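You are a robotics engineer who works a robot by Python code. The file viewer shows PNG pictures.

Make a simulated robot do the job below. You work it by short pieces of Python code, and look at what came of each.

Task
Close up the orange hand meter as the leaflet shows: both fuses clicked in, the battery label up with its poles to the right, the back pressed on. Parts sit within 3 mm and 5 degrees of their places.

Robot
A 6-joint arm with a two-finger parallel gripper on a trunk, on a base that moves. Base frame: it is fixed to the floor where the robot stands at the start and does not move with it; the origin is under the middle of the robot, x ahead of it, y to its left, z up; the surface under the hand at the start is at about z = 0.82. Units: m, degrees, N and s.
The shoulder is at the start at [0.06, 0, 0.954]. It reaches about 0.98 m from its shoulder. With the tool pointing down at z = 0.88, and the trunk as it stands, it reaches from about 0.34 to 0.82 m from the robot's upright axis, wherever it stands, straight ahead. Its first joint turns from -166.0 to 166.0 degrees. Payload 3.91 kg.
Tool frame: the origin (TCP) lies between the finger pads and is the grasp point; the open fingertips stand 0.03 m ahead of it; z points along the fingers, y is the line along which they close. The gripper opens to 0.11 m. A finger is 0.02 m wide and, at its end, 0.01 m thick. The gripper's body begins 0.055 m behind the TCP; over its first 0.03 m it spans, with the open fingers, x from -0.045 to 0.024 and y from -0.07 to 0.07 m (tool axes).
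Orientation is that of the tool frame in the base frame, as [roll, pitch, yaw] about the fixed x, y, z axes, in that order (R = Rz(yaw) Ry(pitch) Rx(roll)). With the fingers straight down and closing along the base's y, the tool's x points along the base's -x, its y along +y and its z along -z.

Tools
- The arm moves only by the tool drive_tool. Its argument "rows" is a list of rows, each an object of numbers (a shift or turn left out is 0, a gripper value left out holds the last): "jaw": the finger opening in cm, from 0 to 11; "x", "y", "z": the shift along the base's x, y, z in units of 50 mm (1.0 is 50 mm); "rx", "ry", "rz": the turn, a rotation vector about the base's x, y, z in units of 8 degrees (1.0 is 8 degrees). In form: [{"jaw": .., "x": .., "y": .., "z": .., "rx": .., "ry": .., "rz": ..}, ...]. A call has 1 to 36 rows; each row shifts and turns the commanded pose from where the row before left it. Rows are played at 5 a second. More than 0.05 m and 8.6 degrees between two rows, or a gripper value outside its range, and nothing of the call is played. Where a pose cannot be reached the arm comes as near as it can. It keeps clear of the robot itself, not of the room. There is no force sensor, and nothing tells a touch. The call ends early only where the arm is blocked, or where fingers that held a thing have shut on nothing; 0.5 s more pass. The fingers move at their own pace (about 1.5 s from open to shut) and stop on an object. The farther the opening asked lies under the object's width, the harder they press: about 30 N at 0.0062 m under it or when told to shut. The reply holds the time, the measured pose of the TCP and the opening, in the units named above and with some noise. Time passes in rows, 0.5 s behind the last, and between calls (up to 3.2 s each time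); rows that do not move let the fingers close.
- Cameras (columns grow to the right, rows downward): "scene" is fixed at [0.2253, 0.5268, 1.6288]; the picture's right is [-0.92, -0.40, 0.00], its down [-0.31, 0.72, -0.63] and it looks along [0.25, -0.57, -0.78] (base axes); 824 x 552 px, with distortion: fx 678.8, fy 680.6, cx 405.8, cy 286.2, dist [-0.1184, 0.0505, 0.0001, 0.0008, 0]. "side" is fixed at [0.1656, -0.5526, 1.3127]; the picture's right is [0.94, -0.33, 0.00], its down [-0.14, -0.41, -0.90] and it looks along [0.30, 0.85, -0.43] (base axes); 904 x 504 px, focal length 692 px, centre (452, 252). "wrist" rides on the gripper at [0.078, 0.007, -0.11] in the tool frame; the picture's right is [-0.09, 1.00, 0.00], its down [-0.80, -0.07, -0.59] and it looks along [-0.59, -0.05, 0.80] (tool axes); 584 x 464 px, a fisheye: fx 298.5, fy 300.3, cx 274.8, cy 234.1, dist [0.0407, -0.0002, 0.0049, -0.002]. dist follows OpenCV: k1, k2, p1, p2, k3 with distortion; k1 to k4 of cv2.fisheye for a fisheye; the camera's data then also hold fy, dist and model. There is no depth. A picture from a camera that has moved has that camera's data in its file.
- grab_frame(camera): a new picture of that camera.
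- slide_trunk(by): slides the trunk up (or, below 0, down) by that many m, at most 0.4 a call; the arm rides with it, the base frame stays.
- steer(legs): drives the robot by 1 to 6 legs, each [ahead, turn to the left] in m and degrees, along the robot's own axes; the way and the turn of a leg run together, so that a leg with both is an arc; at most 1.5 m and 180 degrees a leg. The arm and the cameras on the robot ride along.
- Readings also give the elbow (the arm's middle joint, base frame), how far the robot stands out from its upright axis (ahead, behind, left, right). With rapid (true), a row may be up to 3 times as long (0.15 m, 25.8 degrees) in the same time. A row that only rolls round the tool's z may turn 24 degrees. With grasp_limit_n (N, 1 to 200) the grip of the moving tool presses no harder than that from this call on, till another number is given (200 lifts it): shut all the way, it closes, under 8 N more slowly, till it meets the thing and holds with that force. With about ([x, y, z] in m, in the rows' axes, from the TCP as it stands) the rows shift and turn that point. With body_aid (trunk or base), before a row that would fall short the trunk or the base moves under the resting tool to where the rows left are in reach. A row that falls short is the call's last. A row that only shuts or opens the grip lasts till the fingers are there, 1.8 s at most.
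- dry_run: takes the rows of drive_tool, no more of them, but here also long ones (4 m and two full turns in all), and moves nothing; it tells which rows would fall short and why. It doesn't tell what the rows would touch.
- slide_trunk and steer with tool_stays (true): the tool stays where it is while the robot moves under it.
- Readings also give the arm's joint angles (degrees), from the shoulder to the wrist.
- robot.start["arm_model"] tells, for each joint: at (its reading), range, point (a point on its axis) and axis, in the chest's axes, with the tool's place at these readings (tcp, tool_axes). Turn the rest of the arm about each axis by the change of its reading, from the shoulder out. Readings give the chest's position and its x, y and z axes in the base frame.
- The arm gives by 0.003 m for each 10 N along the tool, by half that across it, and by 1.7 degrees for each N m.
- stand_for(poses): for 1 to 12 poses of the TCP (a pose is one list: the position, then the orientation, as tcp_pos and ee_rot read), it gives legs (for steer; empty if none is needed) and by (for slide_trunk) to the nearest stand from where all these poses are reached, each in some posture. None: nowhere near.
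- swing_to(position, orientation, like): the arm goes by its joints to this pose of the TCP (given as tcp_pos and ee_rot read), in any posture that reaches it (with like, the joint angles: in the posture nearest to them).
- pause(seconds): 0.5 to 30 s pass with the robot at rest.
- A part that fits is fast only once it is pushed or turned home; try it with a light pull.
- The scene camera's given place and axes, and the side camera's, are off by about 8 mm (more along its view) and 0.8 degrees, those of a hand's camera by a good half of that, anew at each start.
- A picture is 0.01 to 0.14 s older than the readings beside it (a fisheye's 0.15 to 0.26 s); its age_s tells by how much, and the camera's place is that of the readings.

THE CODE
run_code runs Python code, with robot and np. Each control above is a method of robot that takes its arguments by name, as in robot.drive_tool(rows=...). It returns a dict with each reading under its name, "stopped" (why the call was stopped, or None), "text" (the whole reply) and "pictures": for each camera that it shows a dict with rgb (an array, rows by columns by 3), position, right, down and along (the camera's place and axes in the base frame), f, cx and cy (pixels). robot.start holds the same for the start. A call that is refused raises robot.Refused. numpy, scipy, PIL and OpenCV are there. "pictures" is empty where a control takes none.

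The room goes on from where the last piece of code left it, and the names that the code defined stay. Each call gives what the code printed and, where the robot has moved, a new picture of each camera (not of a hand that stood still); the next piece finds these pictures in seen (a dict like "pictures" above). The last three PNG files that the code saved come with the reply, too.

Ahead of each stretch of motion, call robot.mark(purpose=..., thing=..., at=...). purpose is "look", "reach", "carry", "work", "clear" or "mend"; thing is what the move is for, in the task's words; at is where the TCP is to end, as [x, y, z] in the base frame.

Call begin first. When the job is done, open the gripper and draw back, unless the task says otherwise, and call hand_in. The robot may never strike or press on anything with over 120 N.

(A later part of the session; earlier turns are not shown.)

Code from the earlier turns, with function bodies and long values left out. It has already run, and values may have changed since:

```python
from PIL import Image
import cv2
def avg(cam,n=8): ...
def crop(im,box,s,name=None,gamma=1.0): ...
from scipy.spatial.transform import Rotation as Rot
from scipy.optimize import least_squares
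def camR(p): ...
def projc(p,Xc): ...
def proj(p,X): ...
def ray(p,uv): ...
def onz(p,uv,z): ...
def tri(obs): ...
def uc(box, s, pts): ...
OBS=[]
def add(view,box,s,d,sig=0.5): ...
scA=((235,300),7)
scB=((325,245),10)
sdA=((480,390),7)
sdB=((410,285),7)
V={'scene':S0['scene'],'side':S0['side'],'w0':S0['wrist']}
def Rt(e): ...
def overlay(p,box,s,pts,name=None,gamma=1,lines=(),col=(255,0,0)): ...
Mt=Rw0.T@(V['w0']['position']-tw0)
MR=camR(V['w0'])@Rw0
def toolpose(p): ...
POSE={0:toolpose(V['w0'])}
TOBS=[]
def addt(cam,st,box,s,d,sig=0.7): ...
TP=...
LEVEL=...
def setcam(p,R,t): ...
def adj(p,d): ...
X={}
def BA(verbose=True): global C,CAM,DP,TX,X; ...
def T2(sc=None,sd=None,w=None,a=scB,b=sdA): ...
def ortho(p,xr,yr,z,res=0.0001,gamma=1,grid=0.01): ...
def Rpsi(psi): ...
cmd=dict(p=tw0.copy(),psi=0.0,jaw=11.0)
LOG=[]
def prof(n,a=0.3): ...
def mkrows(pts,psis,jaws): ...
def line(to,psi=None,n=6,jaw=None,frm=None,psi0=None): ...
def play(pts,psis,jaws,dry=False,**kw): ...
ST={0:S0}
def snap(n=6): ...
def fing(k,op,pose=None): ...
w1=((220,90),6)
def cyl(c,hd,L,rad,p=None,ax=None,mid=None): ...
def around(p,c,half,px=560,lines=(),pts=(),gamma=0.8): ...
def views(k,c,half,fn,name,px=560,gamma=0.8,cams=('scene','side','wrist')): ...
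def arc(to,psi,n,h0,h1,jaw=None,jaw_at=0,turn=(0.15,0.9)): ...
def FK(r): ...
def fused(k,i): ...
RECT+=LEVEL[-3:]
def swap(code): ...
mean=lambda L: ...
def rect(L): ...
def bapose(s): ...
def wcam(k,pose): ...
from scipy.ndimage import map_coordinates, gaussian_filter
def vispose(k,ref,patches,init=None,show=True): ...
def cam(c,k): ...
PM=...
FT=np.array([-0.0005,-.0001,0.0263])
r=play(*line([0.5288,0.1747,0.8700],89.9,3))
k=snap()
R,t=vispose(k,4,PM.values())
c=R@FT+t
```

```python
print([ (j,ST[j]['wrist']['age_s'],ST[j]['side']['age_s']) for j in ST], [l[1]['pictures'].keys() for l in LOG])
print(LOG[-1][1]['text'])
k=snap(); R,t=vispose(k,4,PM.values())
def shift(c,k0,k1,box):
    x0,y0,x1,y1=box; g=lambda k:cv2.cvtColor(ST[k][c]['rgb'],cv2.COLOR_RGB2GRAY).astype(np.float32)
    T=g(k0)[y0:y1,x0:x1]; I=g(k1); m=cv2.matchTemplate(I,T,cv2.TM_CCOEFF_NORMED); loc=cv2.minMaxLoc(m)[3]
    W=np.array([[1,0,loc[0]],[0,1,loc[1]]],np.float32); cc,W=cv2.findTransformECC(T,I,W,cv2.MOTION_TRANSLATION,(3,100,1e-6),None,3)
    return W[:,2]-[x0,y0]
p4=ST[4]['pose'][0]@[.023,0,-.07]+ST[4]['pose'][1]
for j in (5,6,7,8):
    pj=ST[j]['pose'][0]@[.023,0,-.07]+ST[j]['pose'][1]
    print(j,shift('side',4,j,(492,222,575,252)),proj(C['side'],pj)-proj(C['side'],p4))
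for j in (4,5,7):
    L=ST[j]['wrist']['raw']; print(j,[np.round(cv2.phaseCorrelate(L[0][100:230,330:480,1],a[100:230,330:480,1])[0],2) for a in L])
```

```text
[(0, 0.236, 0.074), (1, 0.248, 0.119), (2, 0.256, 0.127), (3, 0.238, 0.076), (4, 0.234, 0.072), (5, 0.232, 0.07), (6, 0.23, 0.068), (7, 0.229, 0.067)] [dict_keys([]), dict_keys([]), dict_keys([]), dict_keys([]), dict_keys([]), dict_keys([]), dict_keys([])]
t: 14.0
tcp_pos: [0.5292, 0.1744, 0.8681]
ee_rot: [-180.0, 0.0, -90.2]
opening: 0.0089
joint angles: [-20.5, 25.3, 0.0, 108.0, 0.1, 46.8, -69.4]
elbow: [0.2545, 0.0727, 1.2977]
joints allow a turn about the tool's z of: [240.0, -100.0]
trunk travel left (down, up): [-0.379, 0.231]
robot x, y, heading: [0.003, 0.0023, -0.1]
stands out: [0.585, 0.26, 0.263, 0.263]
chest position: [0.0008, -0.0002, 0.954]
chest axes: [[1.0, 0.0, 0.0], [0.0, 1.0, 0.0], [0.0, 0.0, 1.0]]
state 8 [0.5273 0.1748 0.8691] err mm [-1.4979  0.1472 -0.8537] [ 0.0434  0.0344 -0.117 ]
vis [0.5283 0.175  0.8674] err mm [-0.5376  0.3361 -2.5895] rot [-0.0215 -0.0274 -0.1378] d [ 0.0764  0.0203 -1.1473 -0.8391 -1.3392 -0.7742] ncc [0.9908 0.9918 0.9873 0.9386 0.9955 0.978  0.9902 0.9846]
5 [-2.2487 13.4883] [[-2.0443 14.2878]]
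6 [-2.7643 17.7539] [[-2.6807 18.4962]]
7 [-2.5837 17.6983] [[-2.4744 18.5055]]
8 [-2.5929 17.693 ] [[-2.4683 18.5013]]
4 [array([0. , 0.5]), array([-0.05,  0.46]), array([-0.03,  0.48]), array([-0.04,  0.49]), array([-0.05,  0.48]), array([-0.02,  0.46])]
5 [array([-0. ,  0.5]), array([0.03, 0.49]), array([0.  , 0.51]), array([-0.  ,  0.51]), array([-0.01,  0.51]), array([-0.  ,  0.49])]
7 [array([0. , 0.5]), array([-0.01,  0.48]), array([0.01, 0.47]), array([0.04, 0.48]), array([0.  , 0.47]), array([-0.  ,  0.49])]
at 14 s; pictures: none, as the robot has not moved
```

```python
def hold(A,n=1):
    p,a,j=A; return list(p)+[p[-1]]*n,list(a)+[a[-1]]*n,list(j)+[None]*n
r=play(*hold(line([0.5288,0.1747,0.8717],89.9,1))); k=snap()
R,t=vispose(k,4,PM.values()); print('fk',FK(r)[1],shift('side',4,k,(492,222,575,252)))
```

```text
stopped None t 14.5 cmd {'p': array([0.5288, 0.1747, 0.8717]), 'psi': np.float64(89.9), 'jaw': 0} 
 tcp [0.5298, 0.1744, 0.8707] [179.9, 0.0, -90.2] open 0.0089 joints [-20.5, 25.1, 0.0, 107.9, 0.0, 47.0, -69.3] chest [0.0009, -0.0002, 0.9541]
state 9 [0.5291 0.1749 0.8721] err mm [0.3187 0.1515 0.4343] [ 0.1007 -0.0476 -0.1605]
vis [0.5282 0.175  0.8675] err mm [-0.5617  0.3251 -4.1714] rot [-0.042  -0.0144 -0.1526] d [-0.7523  0.0723 -3.6073 -1.3368 -0.5233 -0.5976] ncc [0.9892 0.9948 0.9853 0.9387 0.9954 0.9754 0.9918 0.9892]
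fk [0.5285 0.1753 0.8709] [-2.2907 17.0384]
at 15 s; pictures: scene, wrist, side
```

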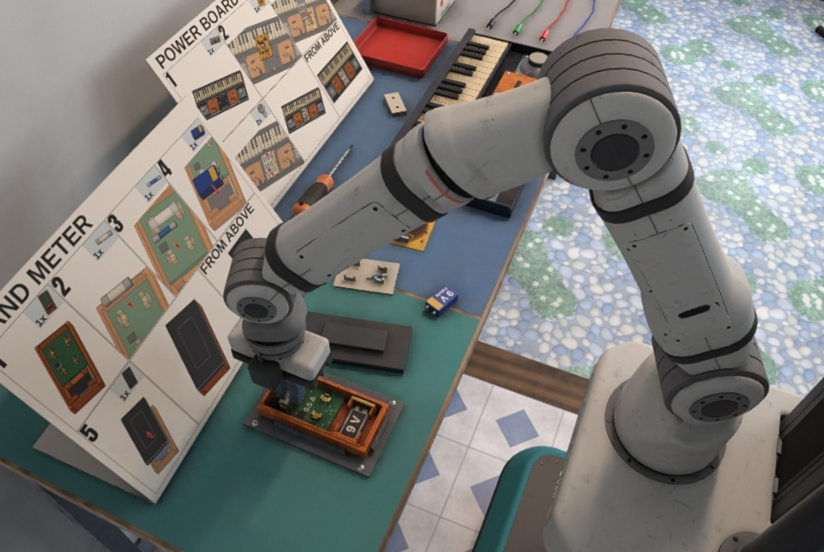

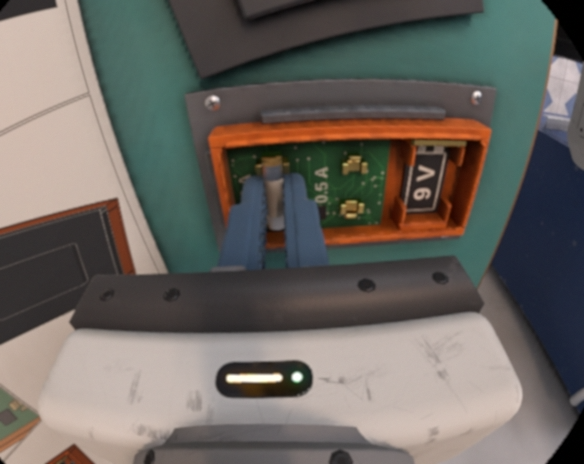

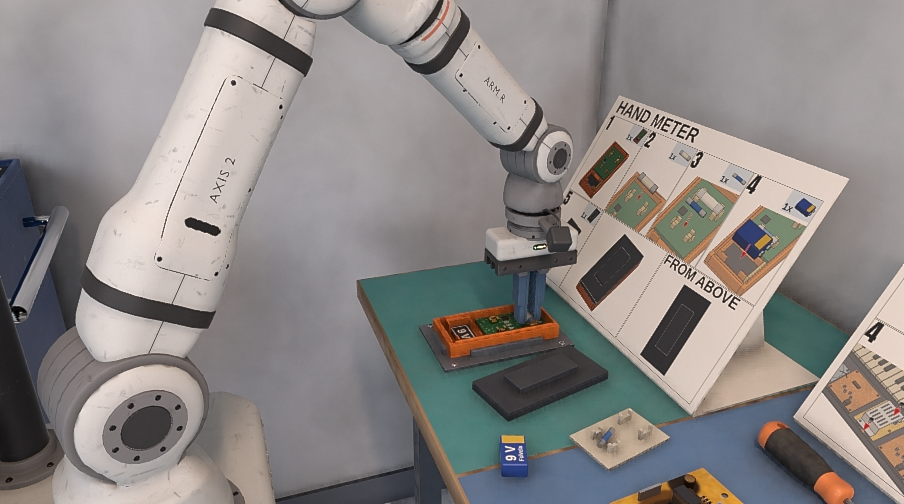

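```python
def wait(s=0.5):
    r=robot.pause(seconds=s); LOG.append((dict(cmd),r)); print(r['t'],r['tcp_pos'],r['ee_rot'],r['opening'],'fk',FK(r)[1]); return r
r=wait(); k=snap()
vispose(k,4,[PM[n] for n in('nine','dots','csf','csn')]); vispose(k,4,[PM[n] for n in('scf','scn','plf','pln')])
print(shift('side',4,k,(492,222,575,252)),shift('side',4,k,(535,325,565,345)),shift('side',4,k,(430,315,480,360)))
a=np.vstack([np.hstack([crop(ST[j]['wrist']['rgb'],(180,80,340,250),3.5,None,.7),crop(ST[j]['side']['rgb'],(490,280,575,365),7,None,.7),crop(ST[j]['scene']['rgb'],(250,350,335,435),7,None,.7)]) for j in (7,k)])
Image.fromarray(a).save('a.png')
```

```text
15.0 [0.5299, 0.1746, 0.8708] [-180.0, 0.0, -90.2] 0.0089 fk [0.5285 0.1753 0.8709]
state 10 [0.5292 0.175  0.8722] err mm [0.4309 0.2606 0.5415] [ 0.1045 -0.0638 -0.1466]
vis [0.5282 0.1748 0.8682] err mm [-0.5805  0.0668 -3.5017] rot [-0.0961  0.1725 -0.1549] d [-0.8242 -0.2633 -2.9893 -2.299   3.4155 -0.7169] ncc [0.9949 0.969  0.9923 0.9955]
vis [0.5284 0.175  0.8691] err mm [-0.4018  0.2721 -2.5647] rot [ 0.0492 -0.086  -0.1236] d [-0.6455 -0.0579 -2.0524  0.2337 -1.1    -0.1727] ncc [0.9898 0.9928 0.983  0.9792]
[-2.4722 16.5594] [-0.1945 -0.2456] [ 0.0884 -0.4348]
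at 15 s; pictures: scene, wrist, side, a.png
```

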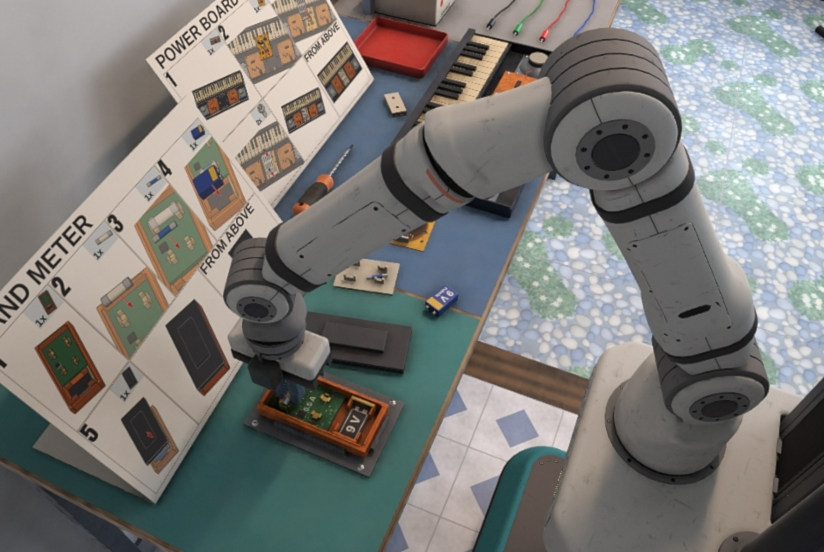

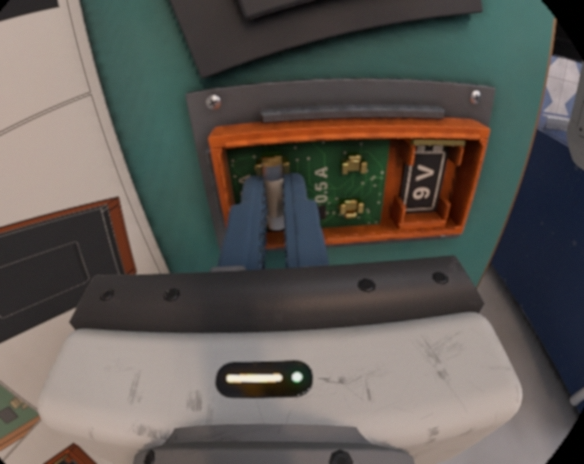

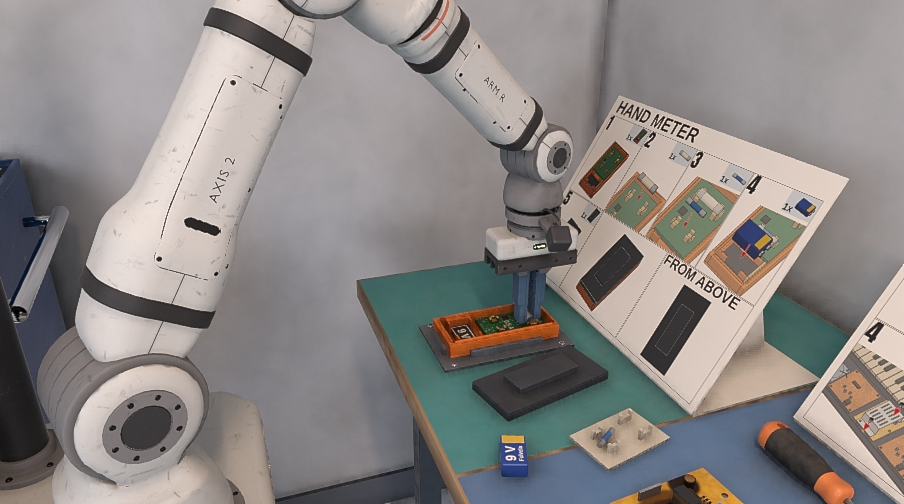

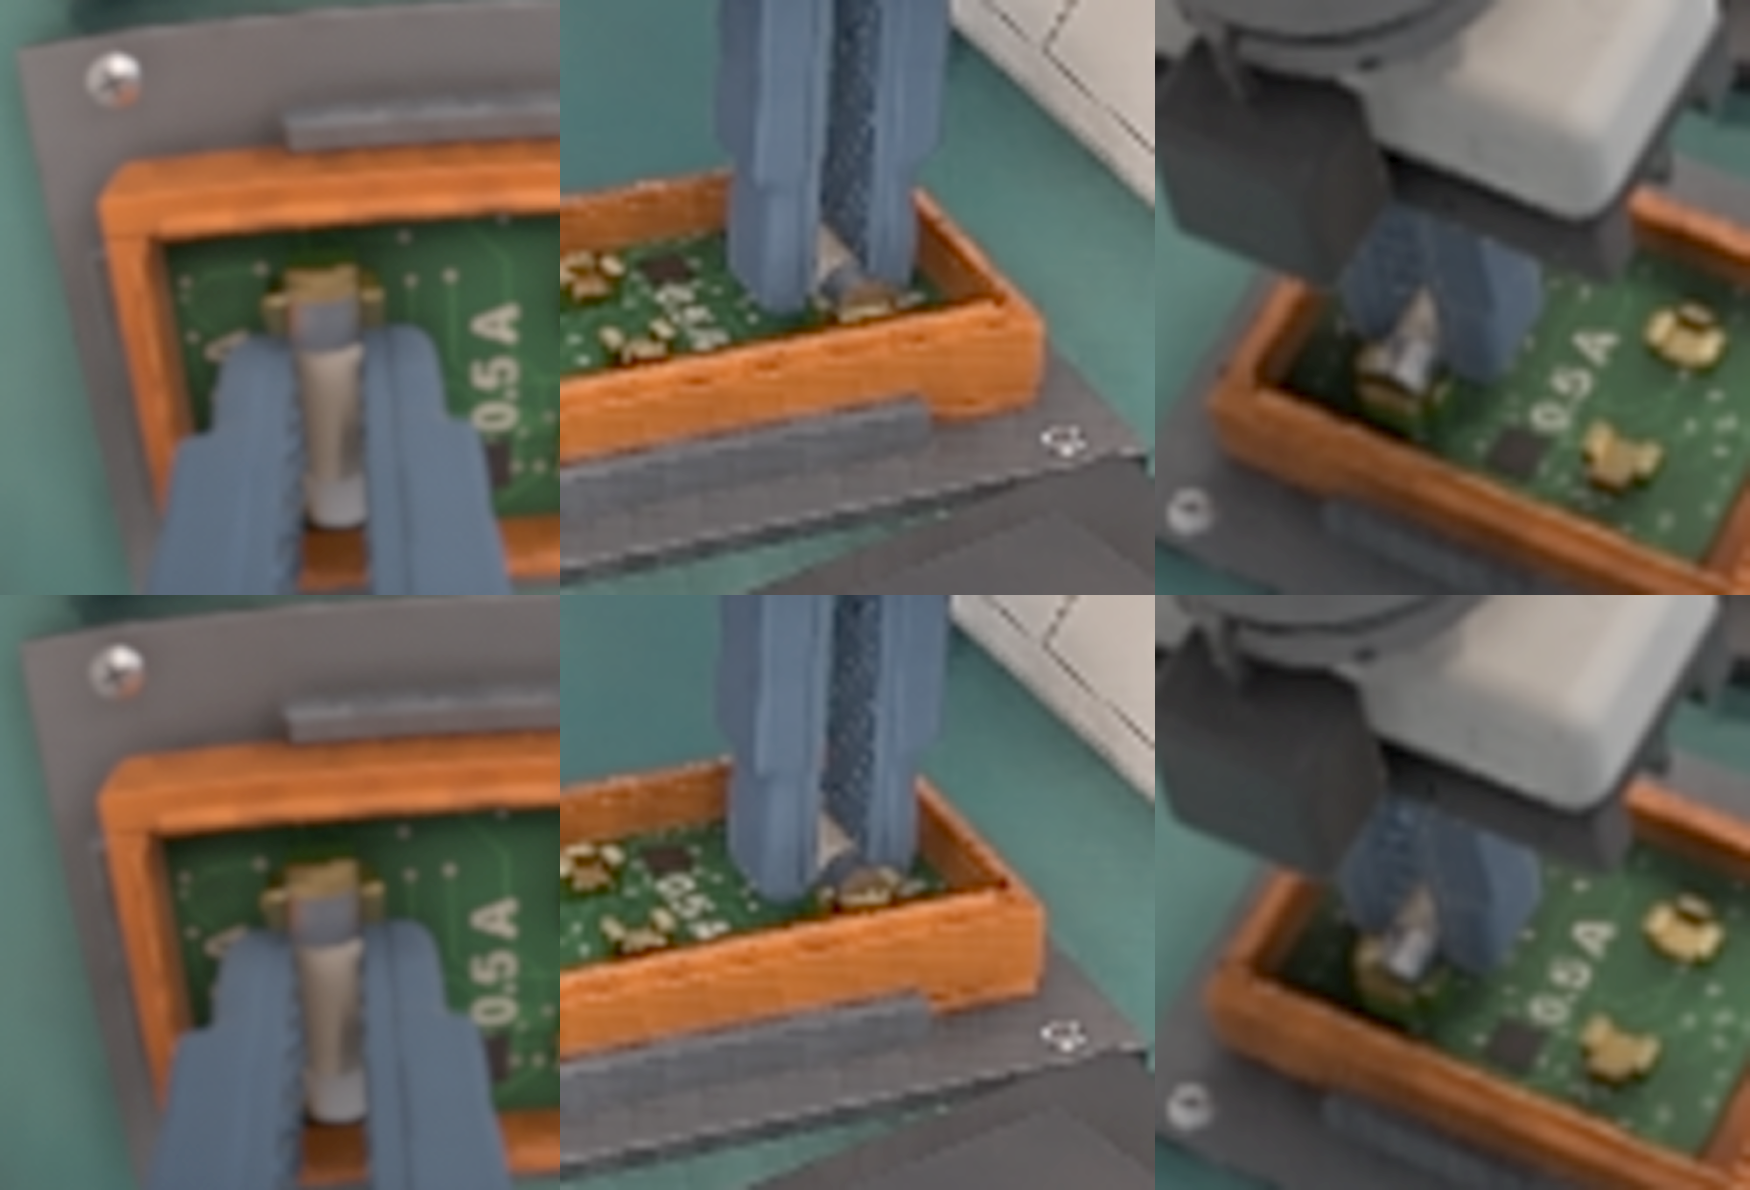

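```python
for nm,c,b in (('hand','side',(492,240,575,270)),('pcb','side',(478,316,510,332)),('farcorner','side',(544,315,562,332)),('nearend','side',(436,316,470,340)),('screw','side',(556,338,568,348)),
  ('w clip','wrist',(255,152,292,166)),('w fuse','wrist',(266,170,285,235)),('w dots','wrist',(292,142,322,170)),('w 05','wrist',(318,160,332,200)),('w smallclip','wrist',(336,150,372,222)),('w 9v','wrist',(405,160,440,205)),('w corner','wrist',(207,128,235,155)),('w screw','wrist',(200,92,225,112)),
  ('sc pcb','scene',(303,392,335,425)),('sc 9v','scene',(343,402,372,435))):
    print(nm,shift(c,6,7,b),shift(c,7,10,b))
```

```text
hand [ 0.1845 -0.0522] [ 0.1521 -1.1315]
pcb [-0.0204 -0.0677] [ 0.0933 -0.6255]
farcorner [-0.0731 -0.0171] [ 0.3378 -1.0634]
nearend [-0.0298 -0.0116] [-0.0031 -0.4539]
screw [-0.0122 -0.0514] [0.0116 0.0016]
w clip [ 0.0336 -0.2028] [ 0.1065 -0.0929]
w fuse [-0.0273  0.0048] [-0.0437 -0.0014]
w dots [-0.1545  0.2013] [-0.3821  0.0827]
w 05 [-0.0012 -0.0059] [-0.3352 -0.2382]
w smallclip [-0.0589 -0.0162] [-0.2589 -0.319 ]
w 9v [-0.1098 -0.1254] [-0.9563 -0.7193]
w corner [-0.0235 -0.0035] [-0.1207  0.0054]
w screw [-0.0714 -0.0169] [ 0.8454 -0.6032]
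sc pcb [-0.0074  0.0011] [-0.2499 -0.2834]
sc 9v [-0.0495  0.0478] [-0.3144 -0.0392]
at 15 s; pictures: none, as the robot has not moved
```

```python
PC=dict(cfr=(*X['card_fr'],.005,.005),cnr=(*X['card_nr'],.005,.005),cnl=(*X['card_nl'],.005,.005),bat=(.409,-.050,.8361,.008,.014),sf=(.505,-.0637,.828,.005,.004))
vispose(3,1,PC.values(),init=fused(3,2))
p3=cam('wrist',3);p10=cam('wrist',10)
for o in list(OBS):
    if o[0]=='w1' and o[1][:2] in('ca','y_'): OBS.append(('w3',o[1],proj(p3,onz(C['w1'],o[2],X[o[1]][2]))[0],0.6))
    if o[0]=='w4' and o[1] in('sc_fr','sc_nr','pl_fr','pl_nr'): OBS.append(('w10',o[1],proj(p10,onz(C['w4'],o[2],X[o[1]][2]))[0],0.6))
for o in list(TOBS):
    if o[0]=='side' and o[1] in(1,4) and o[2][0]=='s':
        j={1:3,4:10}[o[1]]; u=np.round(o[3]).astype(int)
        s=shift('side',o[1],j,(u[0]-14,u[1]-22,u[0]+9,u[1]+4)) if o[2]!='s1' else shift('side',o[1],j,(u[0]-14,u[1]-22,u[0]+30,u[1]+2))
        print(j,o[2],s); 
        if abs(s[0])<12: TOBS.append(('side',j,o[2],o[3]+s,0.5))
# the fixed cameras' views of states 1 and 4 get their own pose; the lagging wrist views a loose one
TOBS[:]=[(o[0],o[1]+100,*o[2:]) if o[0]!='wrist' and o[1] in(1,4) else o for o in TOBS]
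POSE[101]=POSE[1];POSE[104]=POSE[4];POSE[3]=fused(3,2);POSE[10]=fused(10,len(LOG)-1)
PS={1:[.0005,.0005,.003,.002,.002,.02],4:[.0005,.002,.003,.002,.002,.003],101:[.0004,.0004,.0008,.0015,.0015,.005],104:[.0004,.0005,.0008,.0015,.0015,.0015]}
def BA():
    global CAM,C,X,TX,DP
    names=sorted({o[1] for o in OBS}); tn=sorted({o[2] for o in TOBS}); sts=sorted(POSE)
    for n in names:
        if n not in X:
            ob=[(C[o[0]],o[2]) for o in OBS if o[1]==n]; X[n]=onz(ob[0][0],ob[0][1],0.83)[0]
    x0=np.r_[CAM,np.zeros(6*len(sts)),np.ravel([X[n] for n in names]),np.ravel([TP[n][0] for n in tn])]
    G={v:([names.index(o[1]) for o in OBS if o[0]==v],np.array([o[2] for o in OBS if o[0]==v]),np.array([o[3] for o in OBS if o[0]==v])) for v in sorted({o[0] for o in OBS})}
    TG={v:([tn.index(o[2]) for o in TOBS if o[:2]==v],np.array([o[3] for o in TOBS if o[:2]==v]),np.array([o[4] for o in TOBS if o[:2]==v])) for v in sorted({o[:2] for o in TOBS})}
    ps=np.array([PS.get(s,[.0004]*3+[.0015]*3) for s in sts])
    def unpack(x):
        c={'scene':adj(V['scene'],x[:6]),'side':adj(V['side'],x[6:12])}
        dp=x[18:18+6*len(sts)].reshape(-1,6); po={}
        for s,d in zip(sts,dp):
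            R,t=POSE[s]; R=Rot.from_rotvec(d[3:]).as_matrix()@R; t=t+d[:3]; po[s]=(R,t)
            if 'w%d'%s in V: c['w%d'%s]=adj(setcam(V['w%d'%s],MR@R.T,t+R@Mt),x[12:18])
        k=18+6*len(sts)
        return c,po,dp,x[k:k+3*len(names)].reshape(-1,3),x[k+3*len(names):].reshape(-1,3)
    def res(x,rep=False):
        c,po,dp,W,T=unpack(x); r=[]
        for v,(i,uv,sg) in G.items():
            e=proj(c[v],W[i])-uv; r.append((e/sg[:,None]).ravel())
            if rep: print(v,'rms %.2f'%np.sqrt((e**2).mean()),[(names[a],np.round(b,1).tolist()) for a,b,s in zip(i,e,sg) if np.abs(b).max()>2*s])
        for (cm,s),(i,uv,sg) in TG.items():
            R,t=po[s]; e=proj(c[cm if cm!='wrist' else 'w%d'%s],T[i]@R.T+t)-uv; r.append((e/sg[:,None]).ravel())
            if rep: print('tool',cm,s,'rms %.2f'%np.sqrt((e**2).mean()),[(tn[a],np.round(b,1).tolist()) for a,b,s in zip(i,e,sg) if np.abs(b).max()>2*s])
        r.append(x[:18]/np.r_[[.006,.006,.012,.01,.01,.01]*2,[.003,.003,.005,.006,.006,.006]]); r.append((dp/ps).ravel())
        for j,n in enumerate(tn): r.append((T[j]-TP[n][0])/TP[n][1])
        s=T[[tn.index('s%d'%i) for i in (1,2,3,4)]]
        r.append(np.r_[s[:,0]-s[:,0].mean(),s[:,2]-s[:,2].mean(),s[0,1]+s[3,1],s[1,1]+s[2,1]]/.0003)
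        for L in LEVEL:
            z=W[[names.index(n) for n in L],2]; r.append((z-z.mean())/.0002)
        for L in RECT:
            q=W[[names.index(n) for n in L],:2]; r.append(np.r_[q[0]+q[2]-q[1]-q[3],np.linalg.norm(q[0]-q[2])-np.linalg.norm(q[1]-q[3])]/.0004)
        return np.concatenate(r)
    s=least_squares(res,x0,x_scale=0.001,loss='soft_l1',f_scale=2,max_nfev=25)
    C,po,DP,W,T=unpack(s.x); CAM=s.x[:18]; X.update(dict(zip(names,W))); TX=dict(zip(tn,T))
    for j in sts:
        if j in ST: ST[j]['pose']=po[j]
    res(s.x,True); print(CAM.reshape(3,6)); print(sts,'\n',DP)
add('w1',*w1,dict(aRf=(655,270),aRn=(755,265),aLf=(655,468),aLn=(747,465)),0.8)
add('scene',*scB,dict(aRf=(547,195),aRn=(622,203),aLf=(512,325),aLn=(590,335)),0.7)
add('side',*sdA,dict(aRf=(962,357),aRn=(900,383),aLf=(842,265),aLn=(782,290)),0.6)
BA()
for L in RECT: rect(L)
for n in('sf_f','sf_n','sb_f','sb_n','aRf','aRn','aLf','aLn','d1'): print(n,X[n])
```

```text
vis [ 0.5516 -0.0524  0.861 ] err mm [  22.8106 -227.1005  -10.6902] rot [ 0.1511 -0.1127 12.9684] d [-1.2208 -0.2112 -1.5243 -0.7936 -4.533  -1.8355] ncc [0.9893 0.9875 0.9807 0.9885 0.9872]
3 s1 [-5.3241 45.3892]
3 s2 [-5.4443 45.3684]
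3 s3 [-6.8475 45.3094]
3 s4 [-46.      60.6775]
10 s1 [-1.7746 16.61  ]
10 s2 [-2.028 16.639]
10 s3 [-3.3353 17.0527]
10 s4 [-2.7636 17.5078]
scene rms 0.28 [('bu_f', [0.8, -0.9])]
side rms 0.27 []
w0 rms 0.35 []
w1 rms 0.18 []
w10 rms 0.21 []
w3 rms 0.18 []
w4 rms 0.29 [('bu_f', [-0.2, 1.3])]
tool scene 0 rms 0.20 []
tool scene 101 rms 0.24 []
tool side 0 rms 0.20 []
tool side 3 rms 0.37 []
tool side 10 rms 0.49 []
tool side 101 rms 0.17 []
tool side 104 rms 0.19 []
tool wrist 0 rms 0.50 []
tool wrist 1 rms 0.23 []
[[ 0.001  -0.0003  0.0179  0.009  -0.0082  0.0031]
 [-0.0005 -0.0036 -0.0048 -0.0074  0.0012  0.0027]
 [-0.0004  0.0021 -0.0026  0.0064 -0.0033  0.0067]]
[0, 1, 3, 4, 10, 101, 104] 
 [[-0.0001  0.      0.0001  0.0006  0.0002  0.0002]
 [ 0.0003  0.0003  0.0014  0.0004 -0.0004 -0.0003]
 [-0.0005  0.     -0.0002  0.0004  0.0004 -0.0002]
 [ 0.0003 -0.0004  0.0028  0.0008  0.0001  0.0002]
 [-0.0004 -0.0003 -0.0003 -0.0003 -0.0003  0.0003]
 [ 0.0002  0.0001  0.0005 -0.0002 -0.0003 -0.0004]
 [ 0.0003 -0.0001  0.0011 -0.      0.0001  0.0001]]
card_fr [ 0.5298 -0.0579  0.8235] len 0.0900 hd 13.57 wid 0.0602 hd 13.59
bk_fr [0.4947 0.0605 0.8306] len 0.1511 hd 13.39 wid 0.0711 hd 13.38
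bs_fr [0.4944 0.06   0.8401] len 0.0881 hd 13.18 wid 0.0331 hd 13.15
pl_fr [0.4823 0.1757 0.8243] len 0.1789 hd 0.04 wid 0.1111 hd -0.01
sc_fr [0.4823 0.1754 0.8256] len 0.1498 hd 0.13 wid 0.0981 hd 0.12
cs_fr [0.4824 0.1757 0.844 ] len 0.1520 hd -0.03 wid 0.0707 hd -0.02
y_pf [ 0.4136 -0.0381  0.837 ] len 0.0232 hd -20.62 wid 0.0115 hd -200.57
BRf [0.5285 0.1753 0.8443] len 0.0145 hd 0.42 wid 0.0311 hd 0.24
SRf [0.4856 0.1754 0.8425] len 0.0107 hd 0.19 wid 0.0251 hd 0.30
bt_f [0.4384 0.1751 0.8433] len 0.0309 hd -1.28 wid 0.0263 hd -1.24
sf_f [ 0.527  -0.0487  0.8269]
sf_n [ 0.4994 -0.0666  0.8274]
sb_f [ 0.5195 -0.0536  0.8276]
sb_n [ 0.5069 -0.062   0.8281]
aRf [ 0.5168 -0.0738  0.8345]
aRn [ 0.5054 -0.0763  0.8346]
aLf [ 0.5109 -0.0495  0.8342]
aLn [ 0.4997 -0.0518  0.8342]
d1 [0.5092 0.1591 0.8351]
at 15 s; pictures: none, as the robot has not moved
```

```python
def cat(*As): return tuple(sum((list(A[i]) for A in As),[]) for i in range(3))
SF=np.array([0.5132,-0.0577,0.8267]); ax=np.array([np.cos(np.radians(33.2)),np.sin(np.radians(33.2)),0])
G1=SF+ax*0.0172
robot.mark(purpose='clear',thing='big fuse',at=[0.5288,0.1747,0.8692])
g=np.array([0.5288,0.1747,0.8692])
r=play([g,g,g],[89.9]*3,[None,None,1.6])
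robot.mark(purpose='reach',thing='small fuse',at=[float(G1[0]),float(G1[1]),0.8545])
A=hold(arc([G1[0]+0.0004,G1[1],0.871],33.2,15,0.05,0.05,turn=(0.15,0.87)),1)
play(*A,dry=True); r=play(*A); k=snap()
PC=dict(cfr=(*X['card_fr'],.005,.005),cnr=(*X['card_nr'],.005,.005),cnl=(*X['card_nl'],.005,.005),bat=(.409,-.050,.837,.008,.014),sf=(.505,-.0632,.8285,.005,.004))
R,t=vispose(k,3,PC.values())
def foot(k,op,z):
    L=fing(k,op)
    return [np.c_[l[:5,:2],np.full(5,z)] for l in L]
views(k,SF+ax*.008,0.032,lambda p:cyl(SF,33.2,.032,.00315,p)+foot(k,.016,0.8343),'a.png')
crop(ST[k]['scene']['rgb'],(255,355,395,460),9,'b.png',0.7);
```

```text
stopped None t 15.9 cmd {'p': array([0.5288, 0.1747, 0.8692]), 'psi': 89.9, 'jaw': 1.6} 
 tcp [0.529, 0.1755, 0.8682] [-180.0, 0.0, -90.2] open 0.0158 joints [-20.5, 25.4, 0.0, 107.9, 0.0, 46.7, -69.4] chest [0.0009, -0.0002, 0.9541]
16 0.4979745011086021 0.7496599686497243
every row is in reach
stopped None t 19.3 cmd {'p': array([ 0.528 , -0.0483,  0.871 ]), 'psi': np.float64(33.2), 'jaw': 1.6} 
 tcp [0.5261, -0.0478, 0.8705] [-179.8, -0.1, -147.0] open 0.0158 joints [5.8, 21.6, 0.0, 113.8, -0.2, 44.5, -38.7] chest [0.0008, -0.0002, 0.9542]
state 11 [ 0.5261 -0.0479  0.8701] err mm [-1.9343  0.3696 -0.8993] [-0.1905 -0.0254 -0.2408]
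vis [ 0.5265 -0.0479  0.8707] err mm [-1.5101  0.3911 -0.3344] rot [-0.186  -0.1849 -0.1349] d [-0.0623 -0.0289  0.2425  0.0038 -2.3925  1.0998] ncc [0.979  0.987  0.9847 0.2398 0.8441]
box (350, 255) s 13.333333333333334
box (580, 405) s 10.0
box (217, 110) s 5.090909090909091
at 19 s; pictures: scene, wrist, side, a.png, b.png
```

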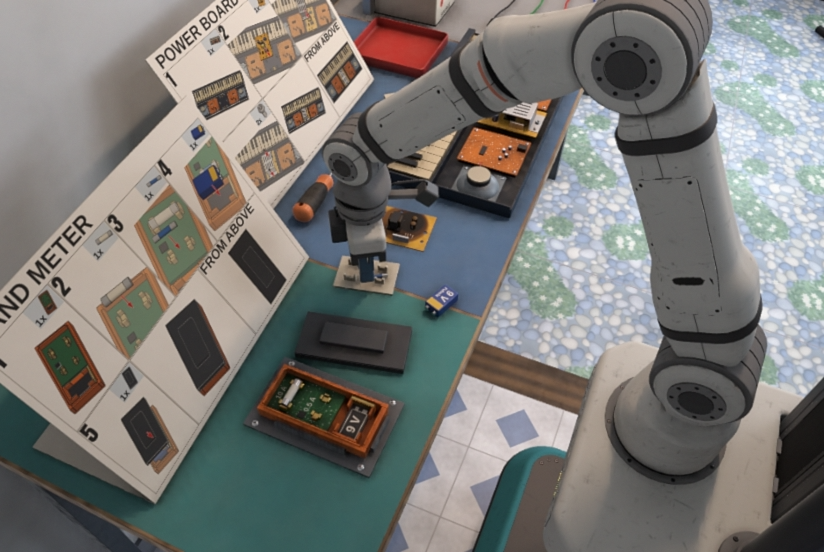

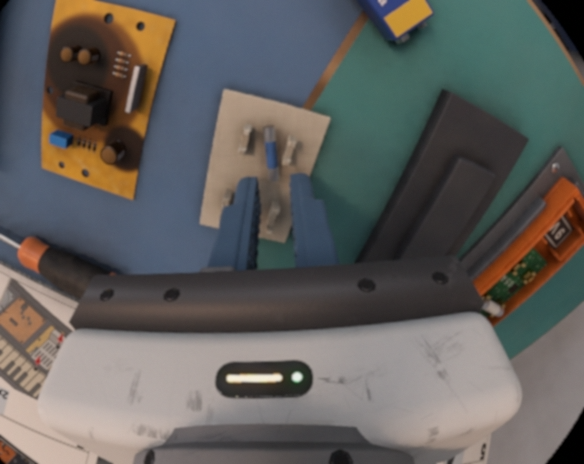

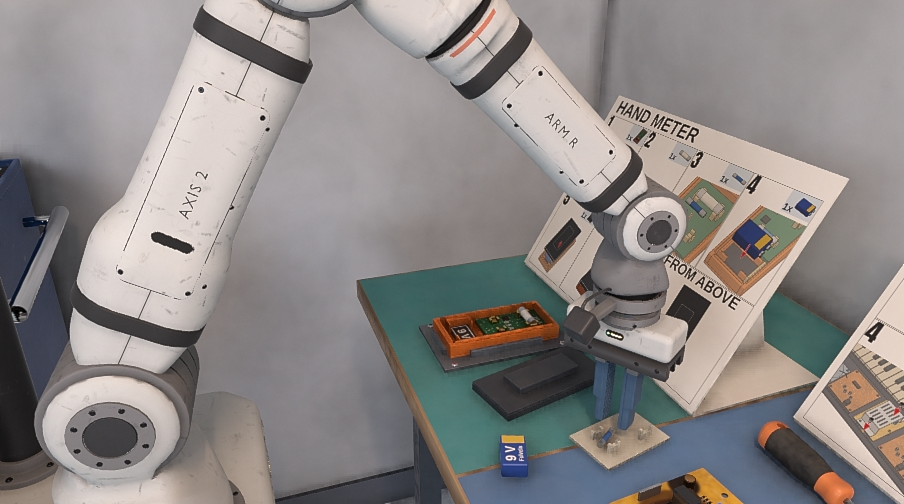

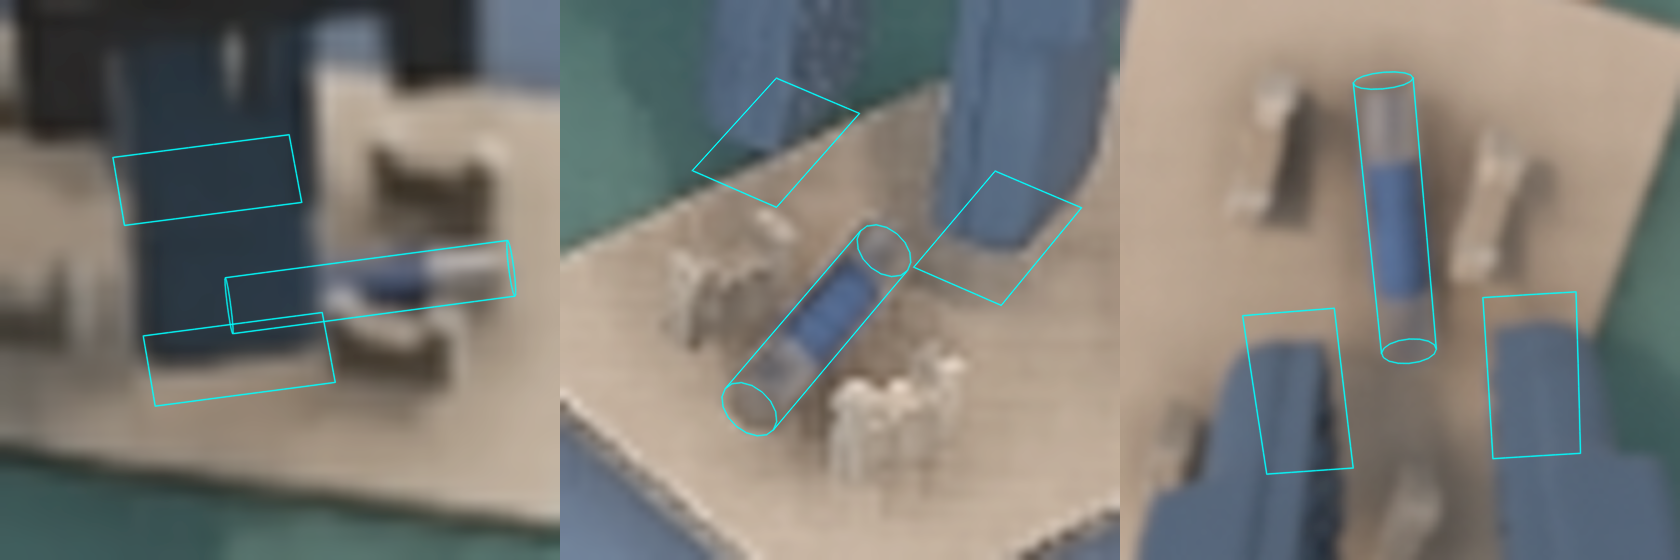

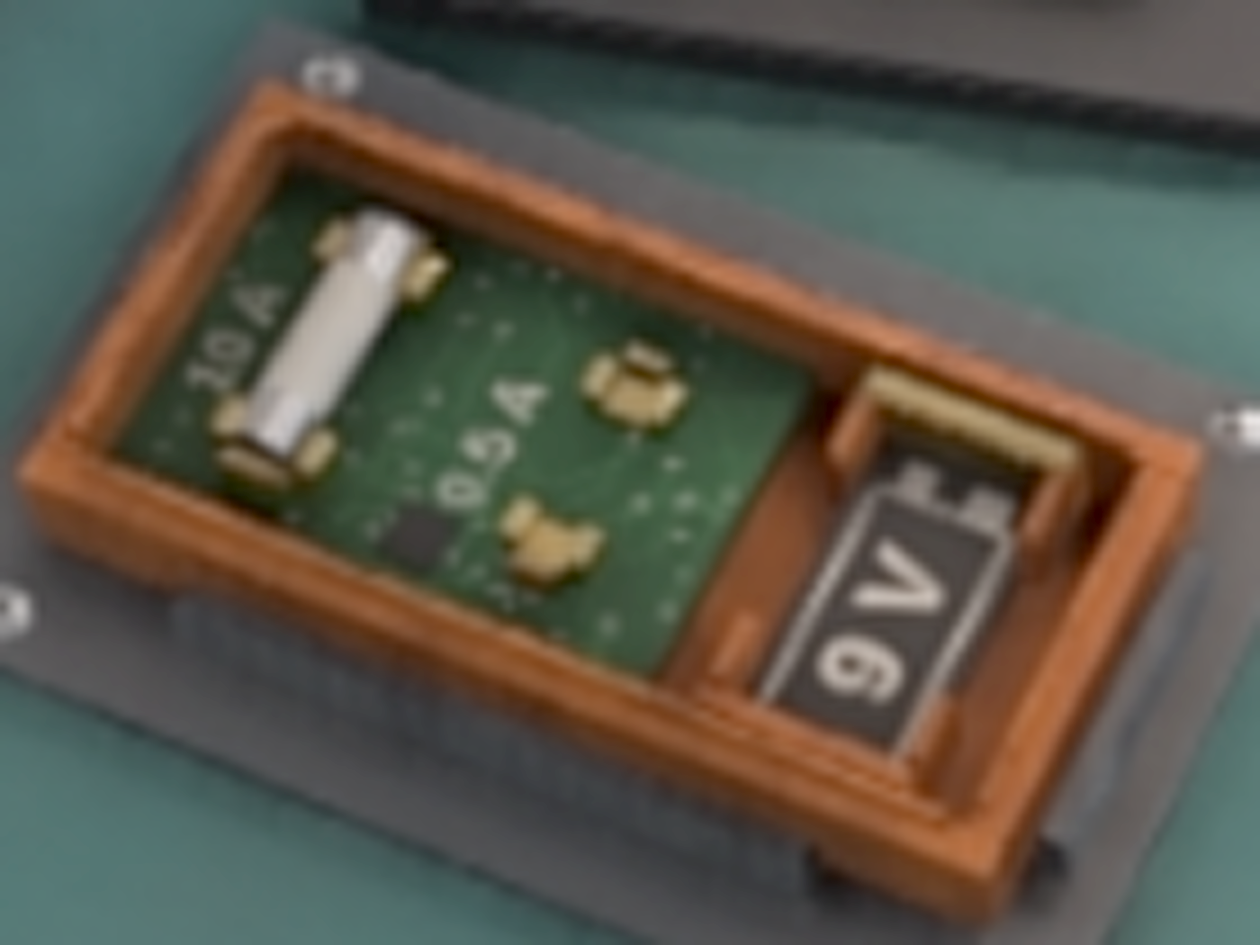

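```python
r=play(*hold(line([0.5288,-0.0483,0.8548],33.3,4))); k=snap()
PC.pop('bat'); R,t=vispose(k,11,PC.values())
views(k,SF+ax*.008,0.032,lambda p:cyl(SF,33.2,.032,.00315,p)+fing(k,.016),'a.png')
```

```text
stopped None t 20.4 cmd {'p': array([ 0.5288, -0.0483,  0.8548]), 'psi': np.float64(33.3), 'jaw': 1.6} 
 tcp [0.5281, -0.0472, 0.8533] [-179.9, -0.1, -147.0] open 0.0158 joints [5.8, 23.3, 0.0, 114.2, -0.3, 42.4, -38.7] chest [0.0009, -0.0002, 0.9542]
state 12 [ 0.5278 -0.0491  0.8555] err mm [-0.981  -0.817   0.7046] [-0.2598 -0.0653 -0.3169]
vis [ 0.5277 -0.0484  0.8567] err mm [-1.0738 -0.06    1.8506] rot [-0.2875 -0.1236 -0.2887] d [-0.5778 -0.1519  2.1343 -1.4902 -1.4421 -0.4383] ncc [0.9979 0.9915 0.9955 0.9307]
box (350, 255) s 13.333333333333334
box (580, 405) s 10.0
box (213, 115) s 4.666666666666667
at 20 s; pictures: scene, wrist, side, a.png
```

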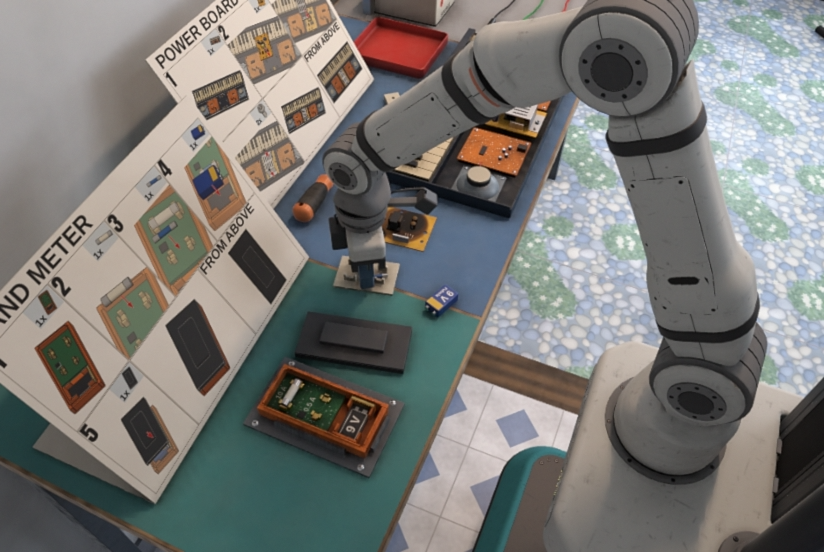

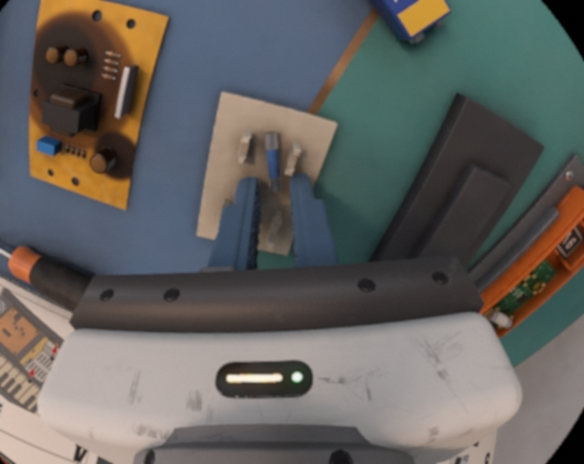

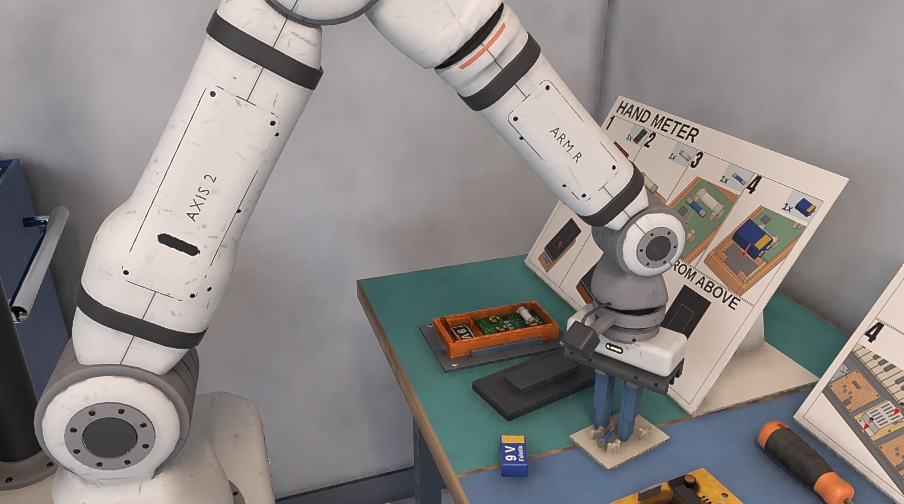

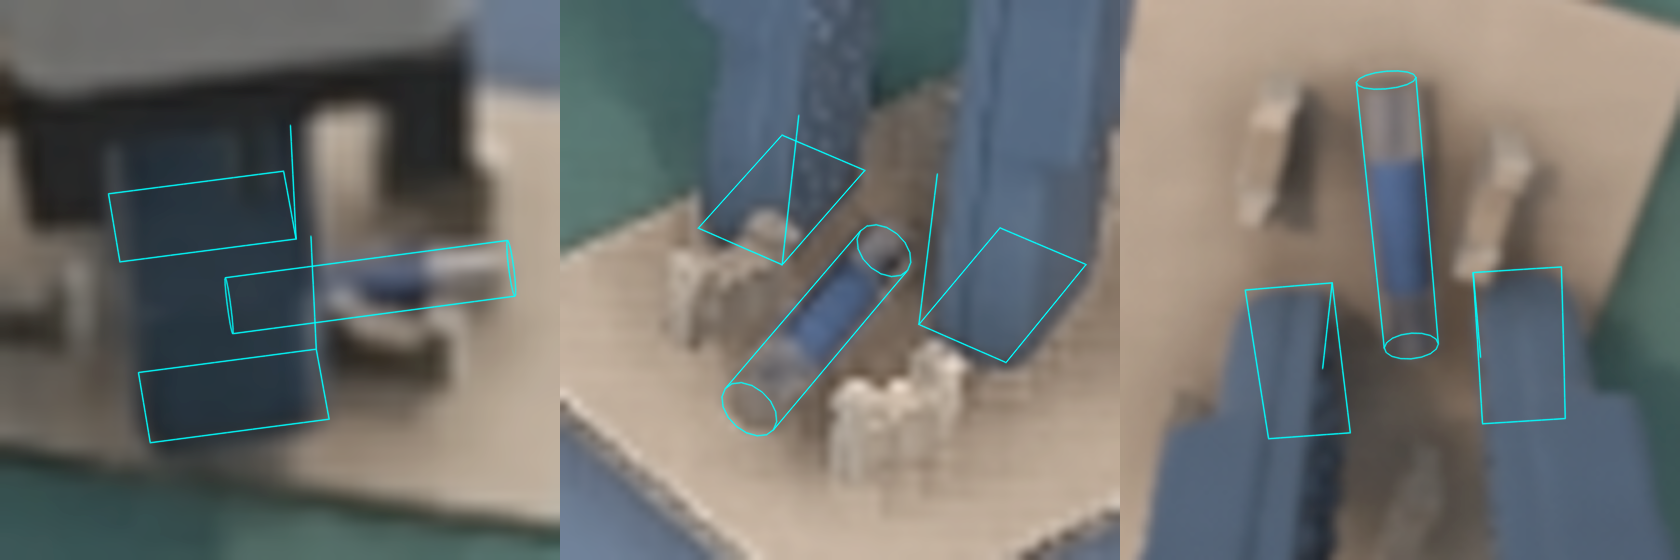

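```python
g=cmd['p']+[0,0,-0.0002]
r=play([g,g],[33.3]*2,[0,0],grasp_limit_n=18); k=snap()
R,t=vispose(k,11,PC.values()); print(FK(r)[1])
views(k,SF+ax*.008,0.032,lambda p:cyl(SF,33.2,.032,.00315,p)+fing(k,.0063),'a.png')
print('mat points',tri([(C['scene'],uc(*scB,(685,499))),(C['side'],uc(*sdA,(622,340)))]),tri([(C['scene'],uc(*scA,(1175,520))),(C['side'],uc(*sdB,(436,725)))]),tri([(C['scene'],uc(*scB,(1130,722))),(C['w11'],np.array((412,39)))]))
```

```text
stopped None t 21.9 cmd {'p': array([ 0.5288, -0.0483,  0.8546]), 'psi': 33.3, 'jaw': 0} 
 tcp [0.5286, -0.0475, 0.8533] [-180.0, -0.1, -146.5] open 0.0055 joints [5.9, 23.4, 0.0, 114.1, -0.2, 42.5, -39.2] chest [0.0009, -0.0002, 0.9541]
state 13 [ 0.5286 -0.0491  0.855 ] err mm [-0.2264 -0.8135  0.3545] [-0.1377 -0.0431  0.1561]
vis [ 0.5271 -0.0471  0.854 ] err mm [-1.7499  1.2208 -0.6014] rot [0.1182 0.1121 0.7387] d [-1.6646  1.5054 -0.161   3.9497  1.6931  9.9311] ncc [0.9728 0.9799 0.9678 0.7439]
[ 0.5288 -0.0489  0.8542]
box (350, 255) s 13.333333333333334
box (580, 405) s 10.0
box (210, 117) s 4.666666666666667
mat points (array([ 0.4794, -0.0396,  0.8207]), [array([0., 0.]), array([ 0.1, -0. ])]) (array([0.4133, 0.0788, 0.8203]), [array([0.1, 0.1]), array([ 0.1, -0. ])]) (array([ 0.4116, -0.0263,  0.8187]), [array([-5.1,  0.2]), array([  2.9, -13. ])])
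at 22 s; pictures: scene, wrist, side, a.png
```

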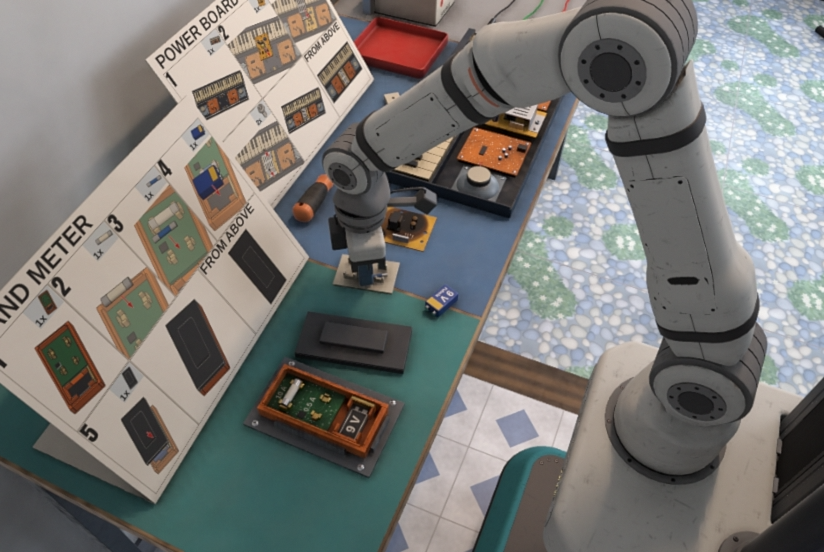

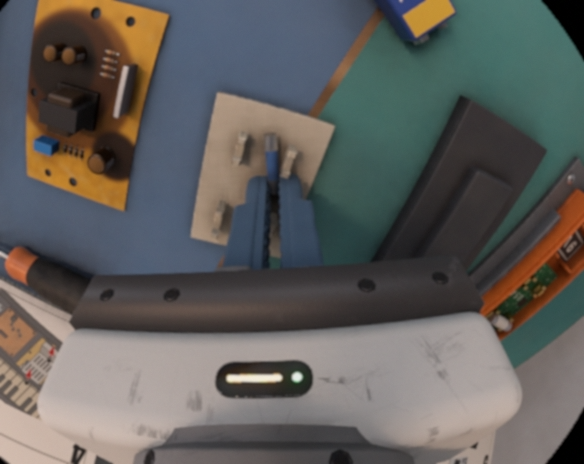

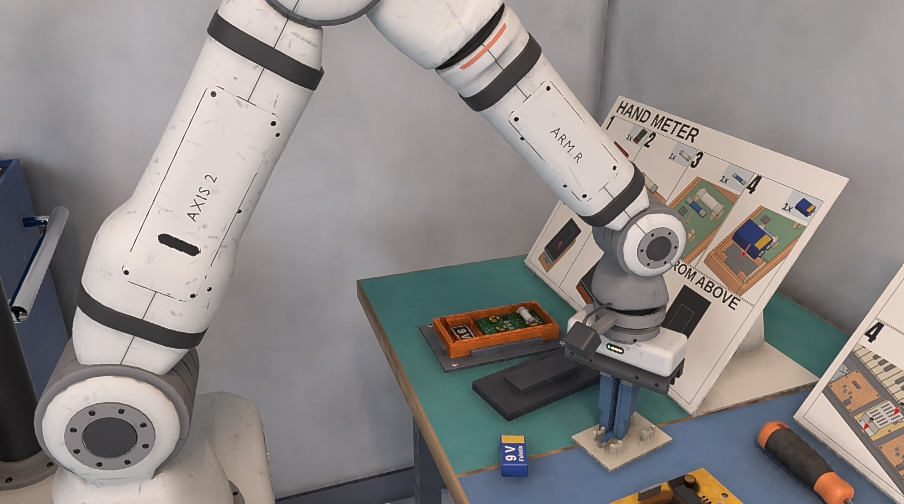

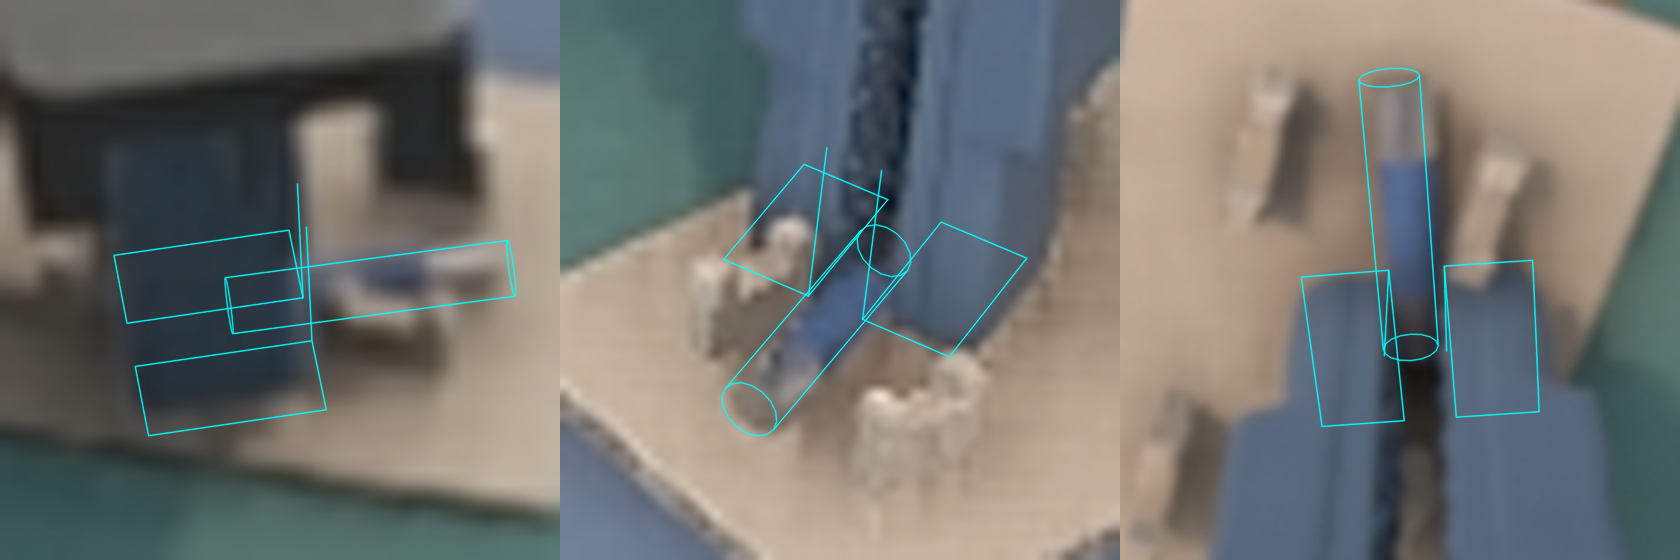

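```python
p=cam('wrist',11)
PB={n:(*onz(p,uv,z)[0],.006,.006) for n,uv,z in (('b1',(133,198),.823),('b2',(172,24),.823),('b3',(45,168),.823))}
PB['k1']=(*X['bk_nr'],.006,.006);PB['k2']=(*X['bk_nl'],.008,.008)
R,t=vispose(13,11,PB.values())
views(13,SF+ax*.002,0.022,lambda p:[],'a.png',gamma=.7)
```

```text
vis [ 0.5284 -0.0487  0.8538] err mm [-0.4288 -0.3728 -0.763 ] rot [-0.1511 -0.0326  0.2918] d [-0.3435 -0.0882 -0.3226 -0.7465 -0.8461  2.1351] ncc [0.9987 0.9984 0.9988 0.9925 0.9988]
box (361, 262) s 20.0
box (587, 417) s 14.736842105263158
box (231, 124) s 6.666666666666667
at 22 s; pictures: a.png
```

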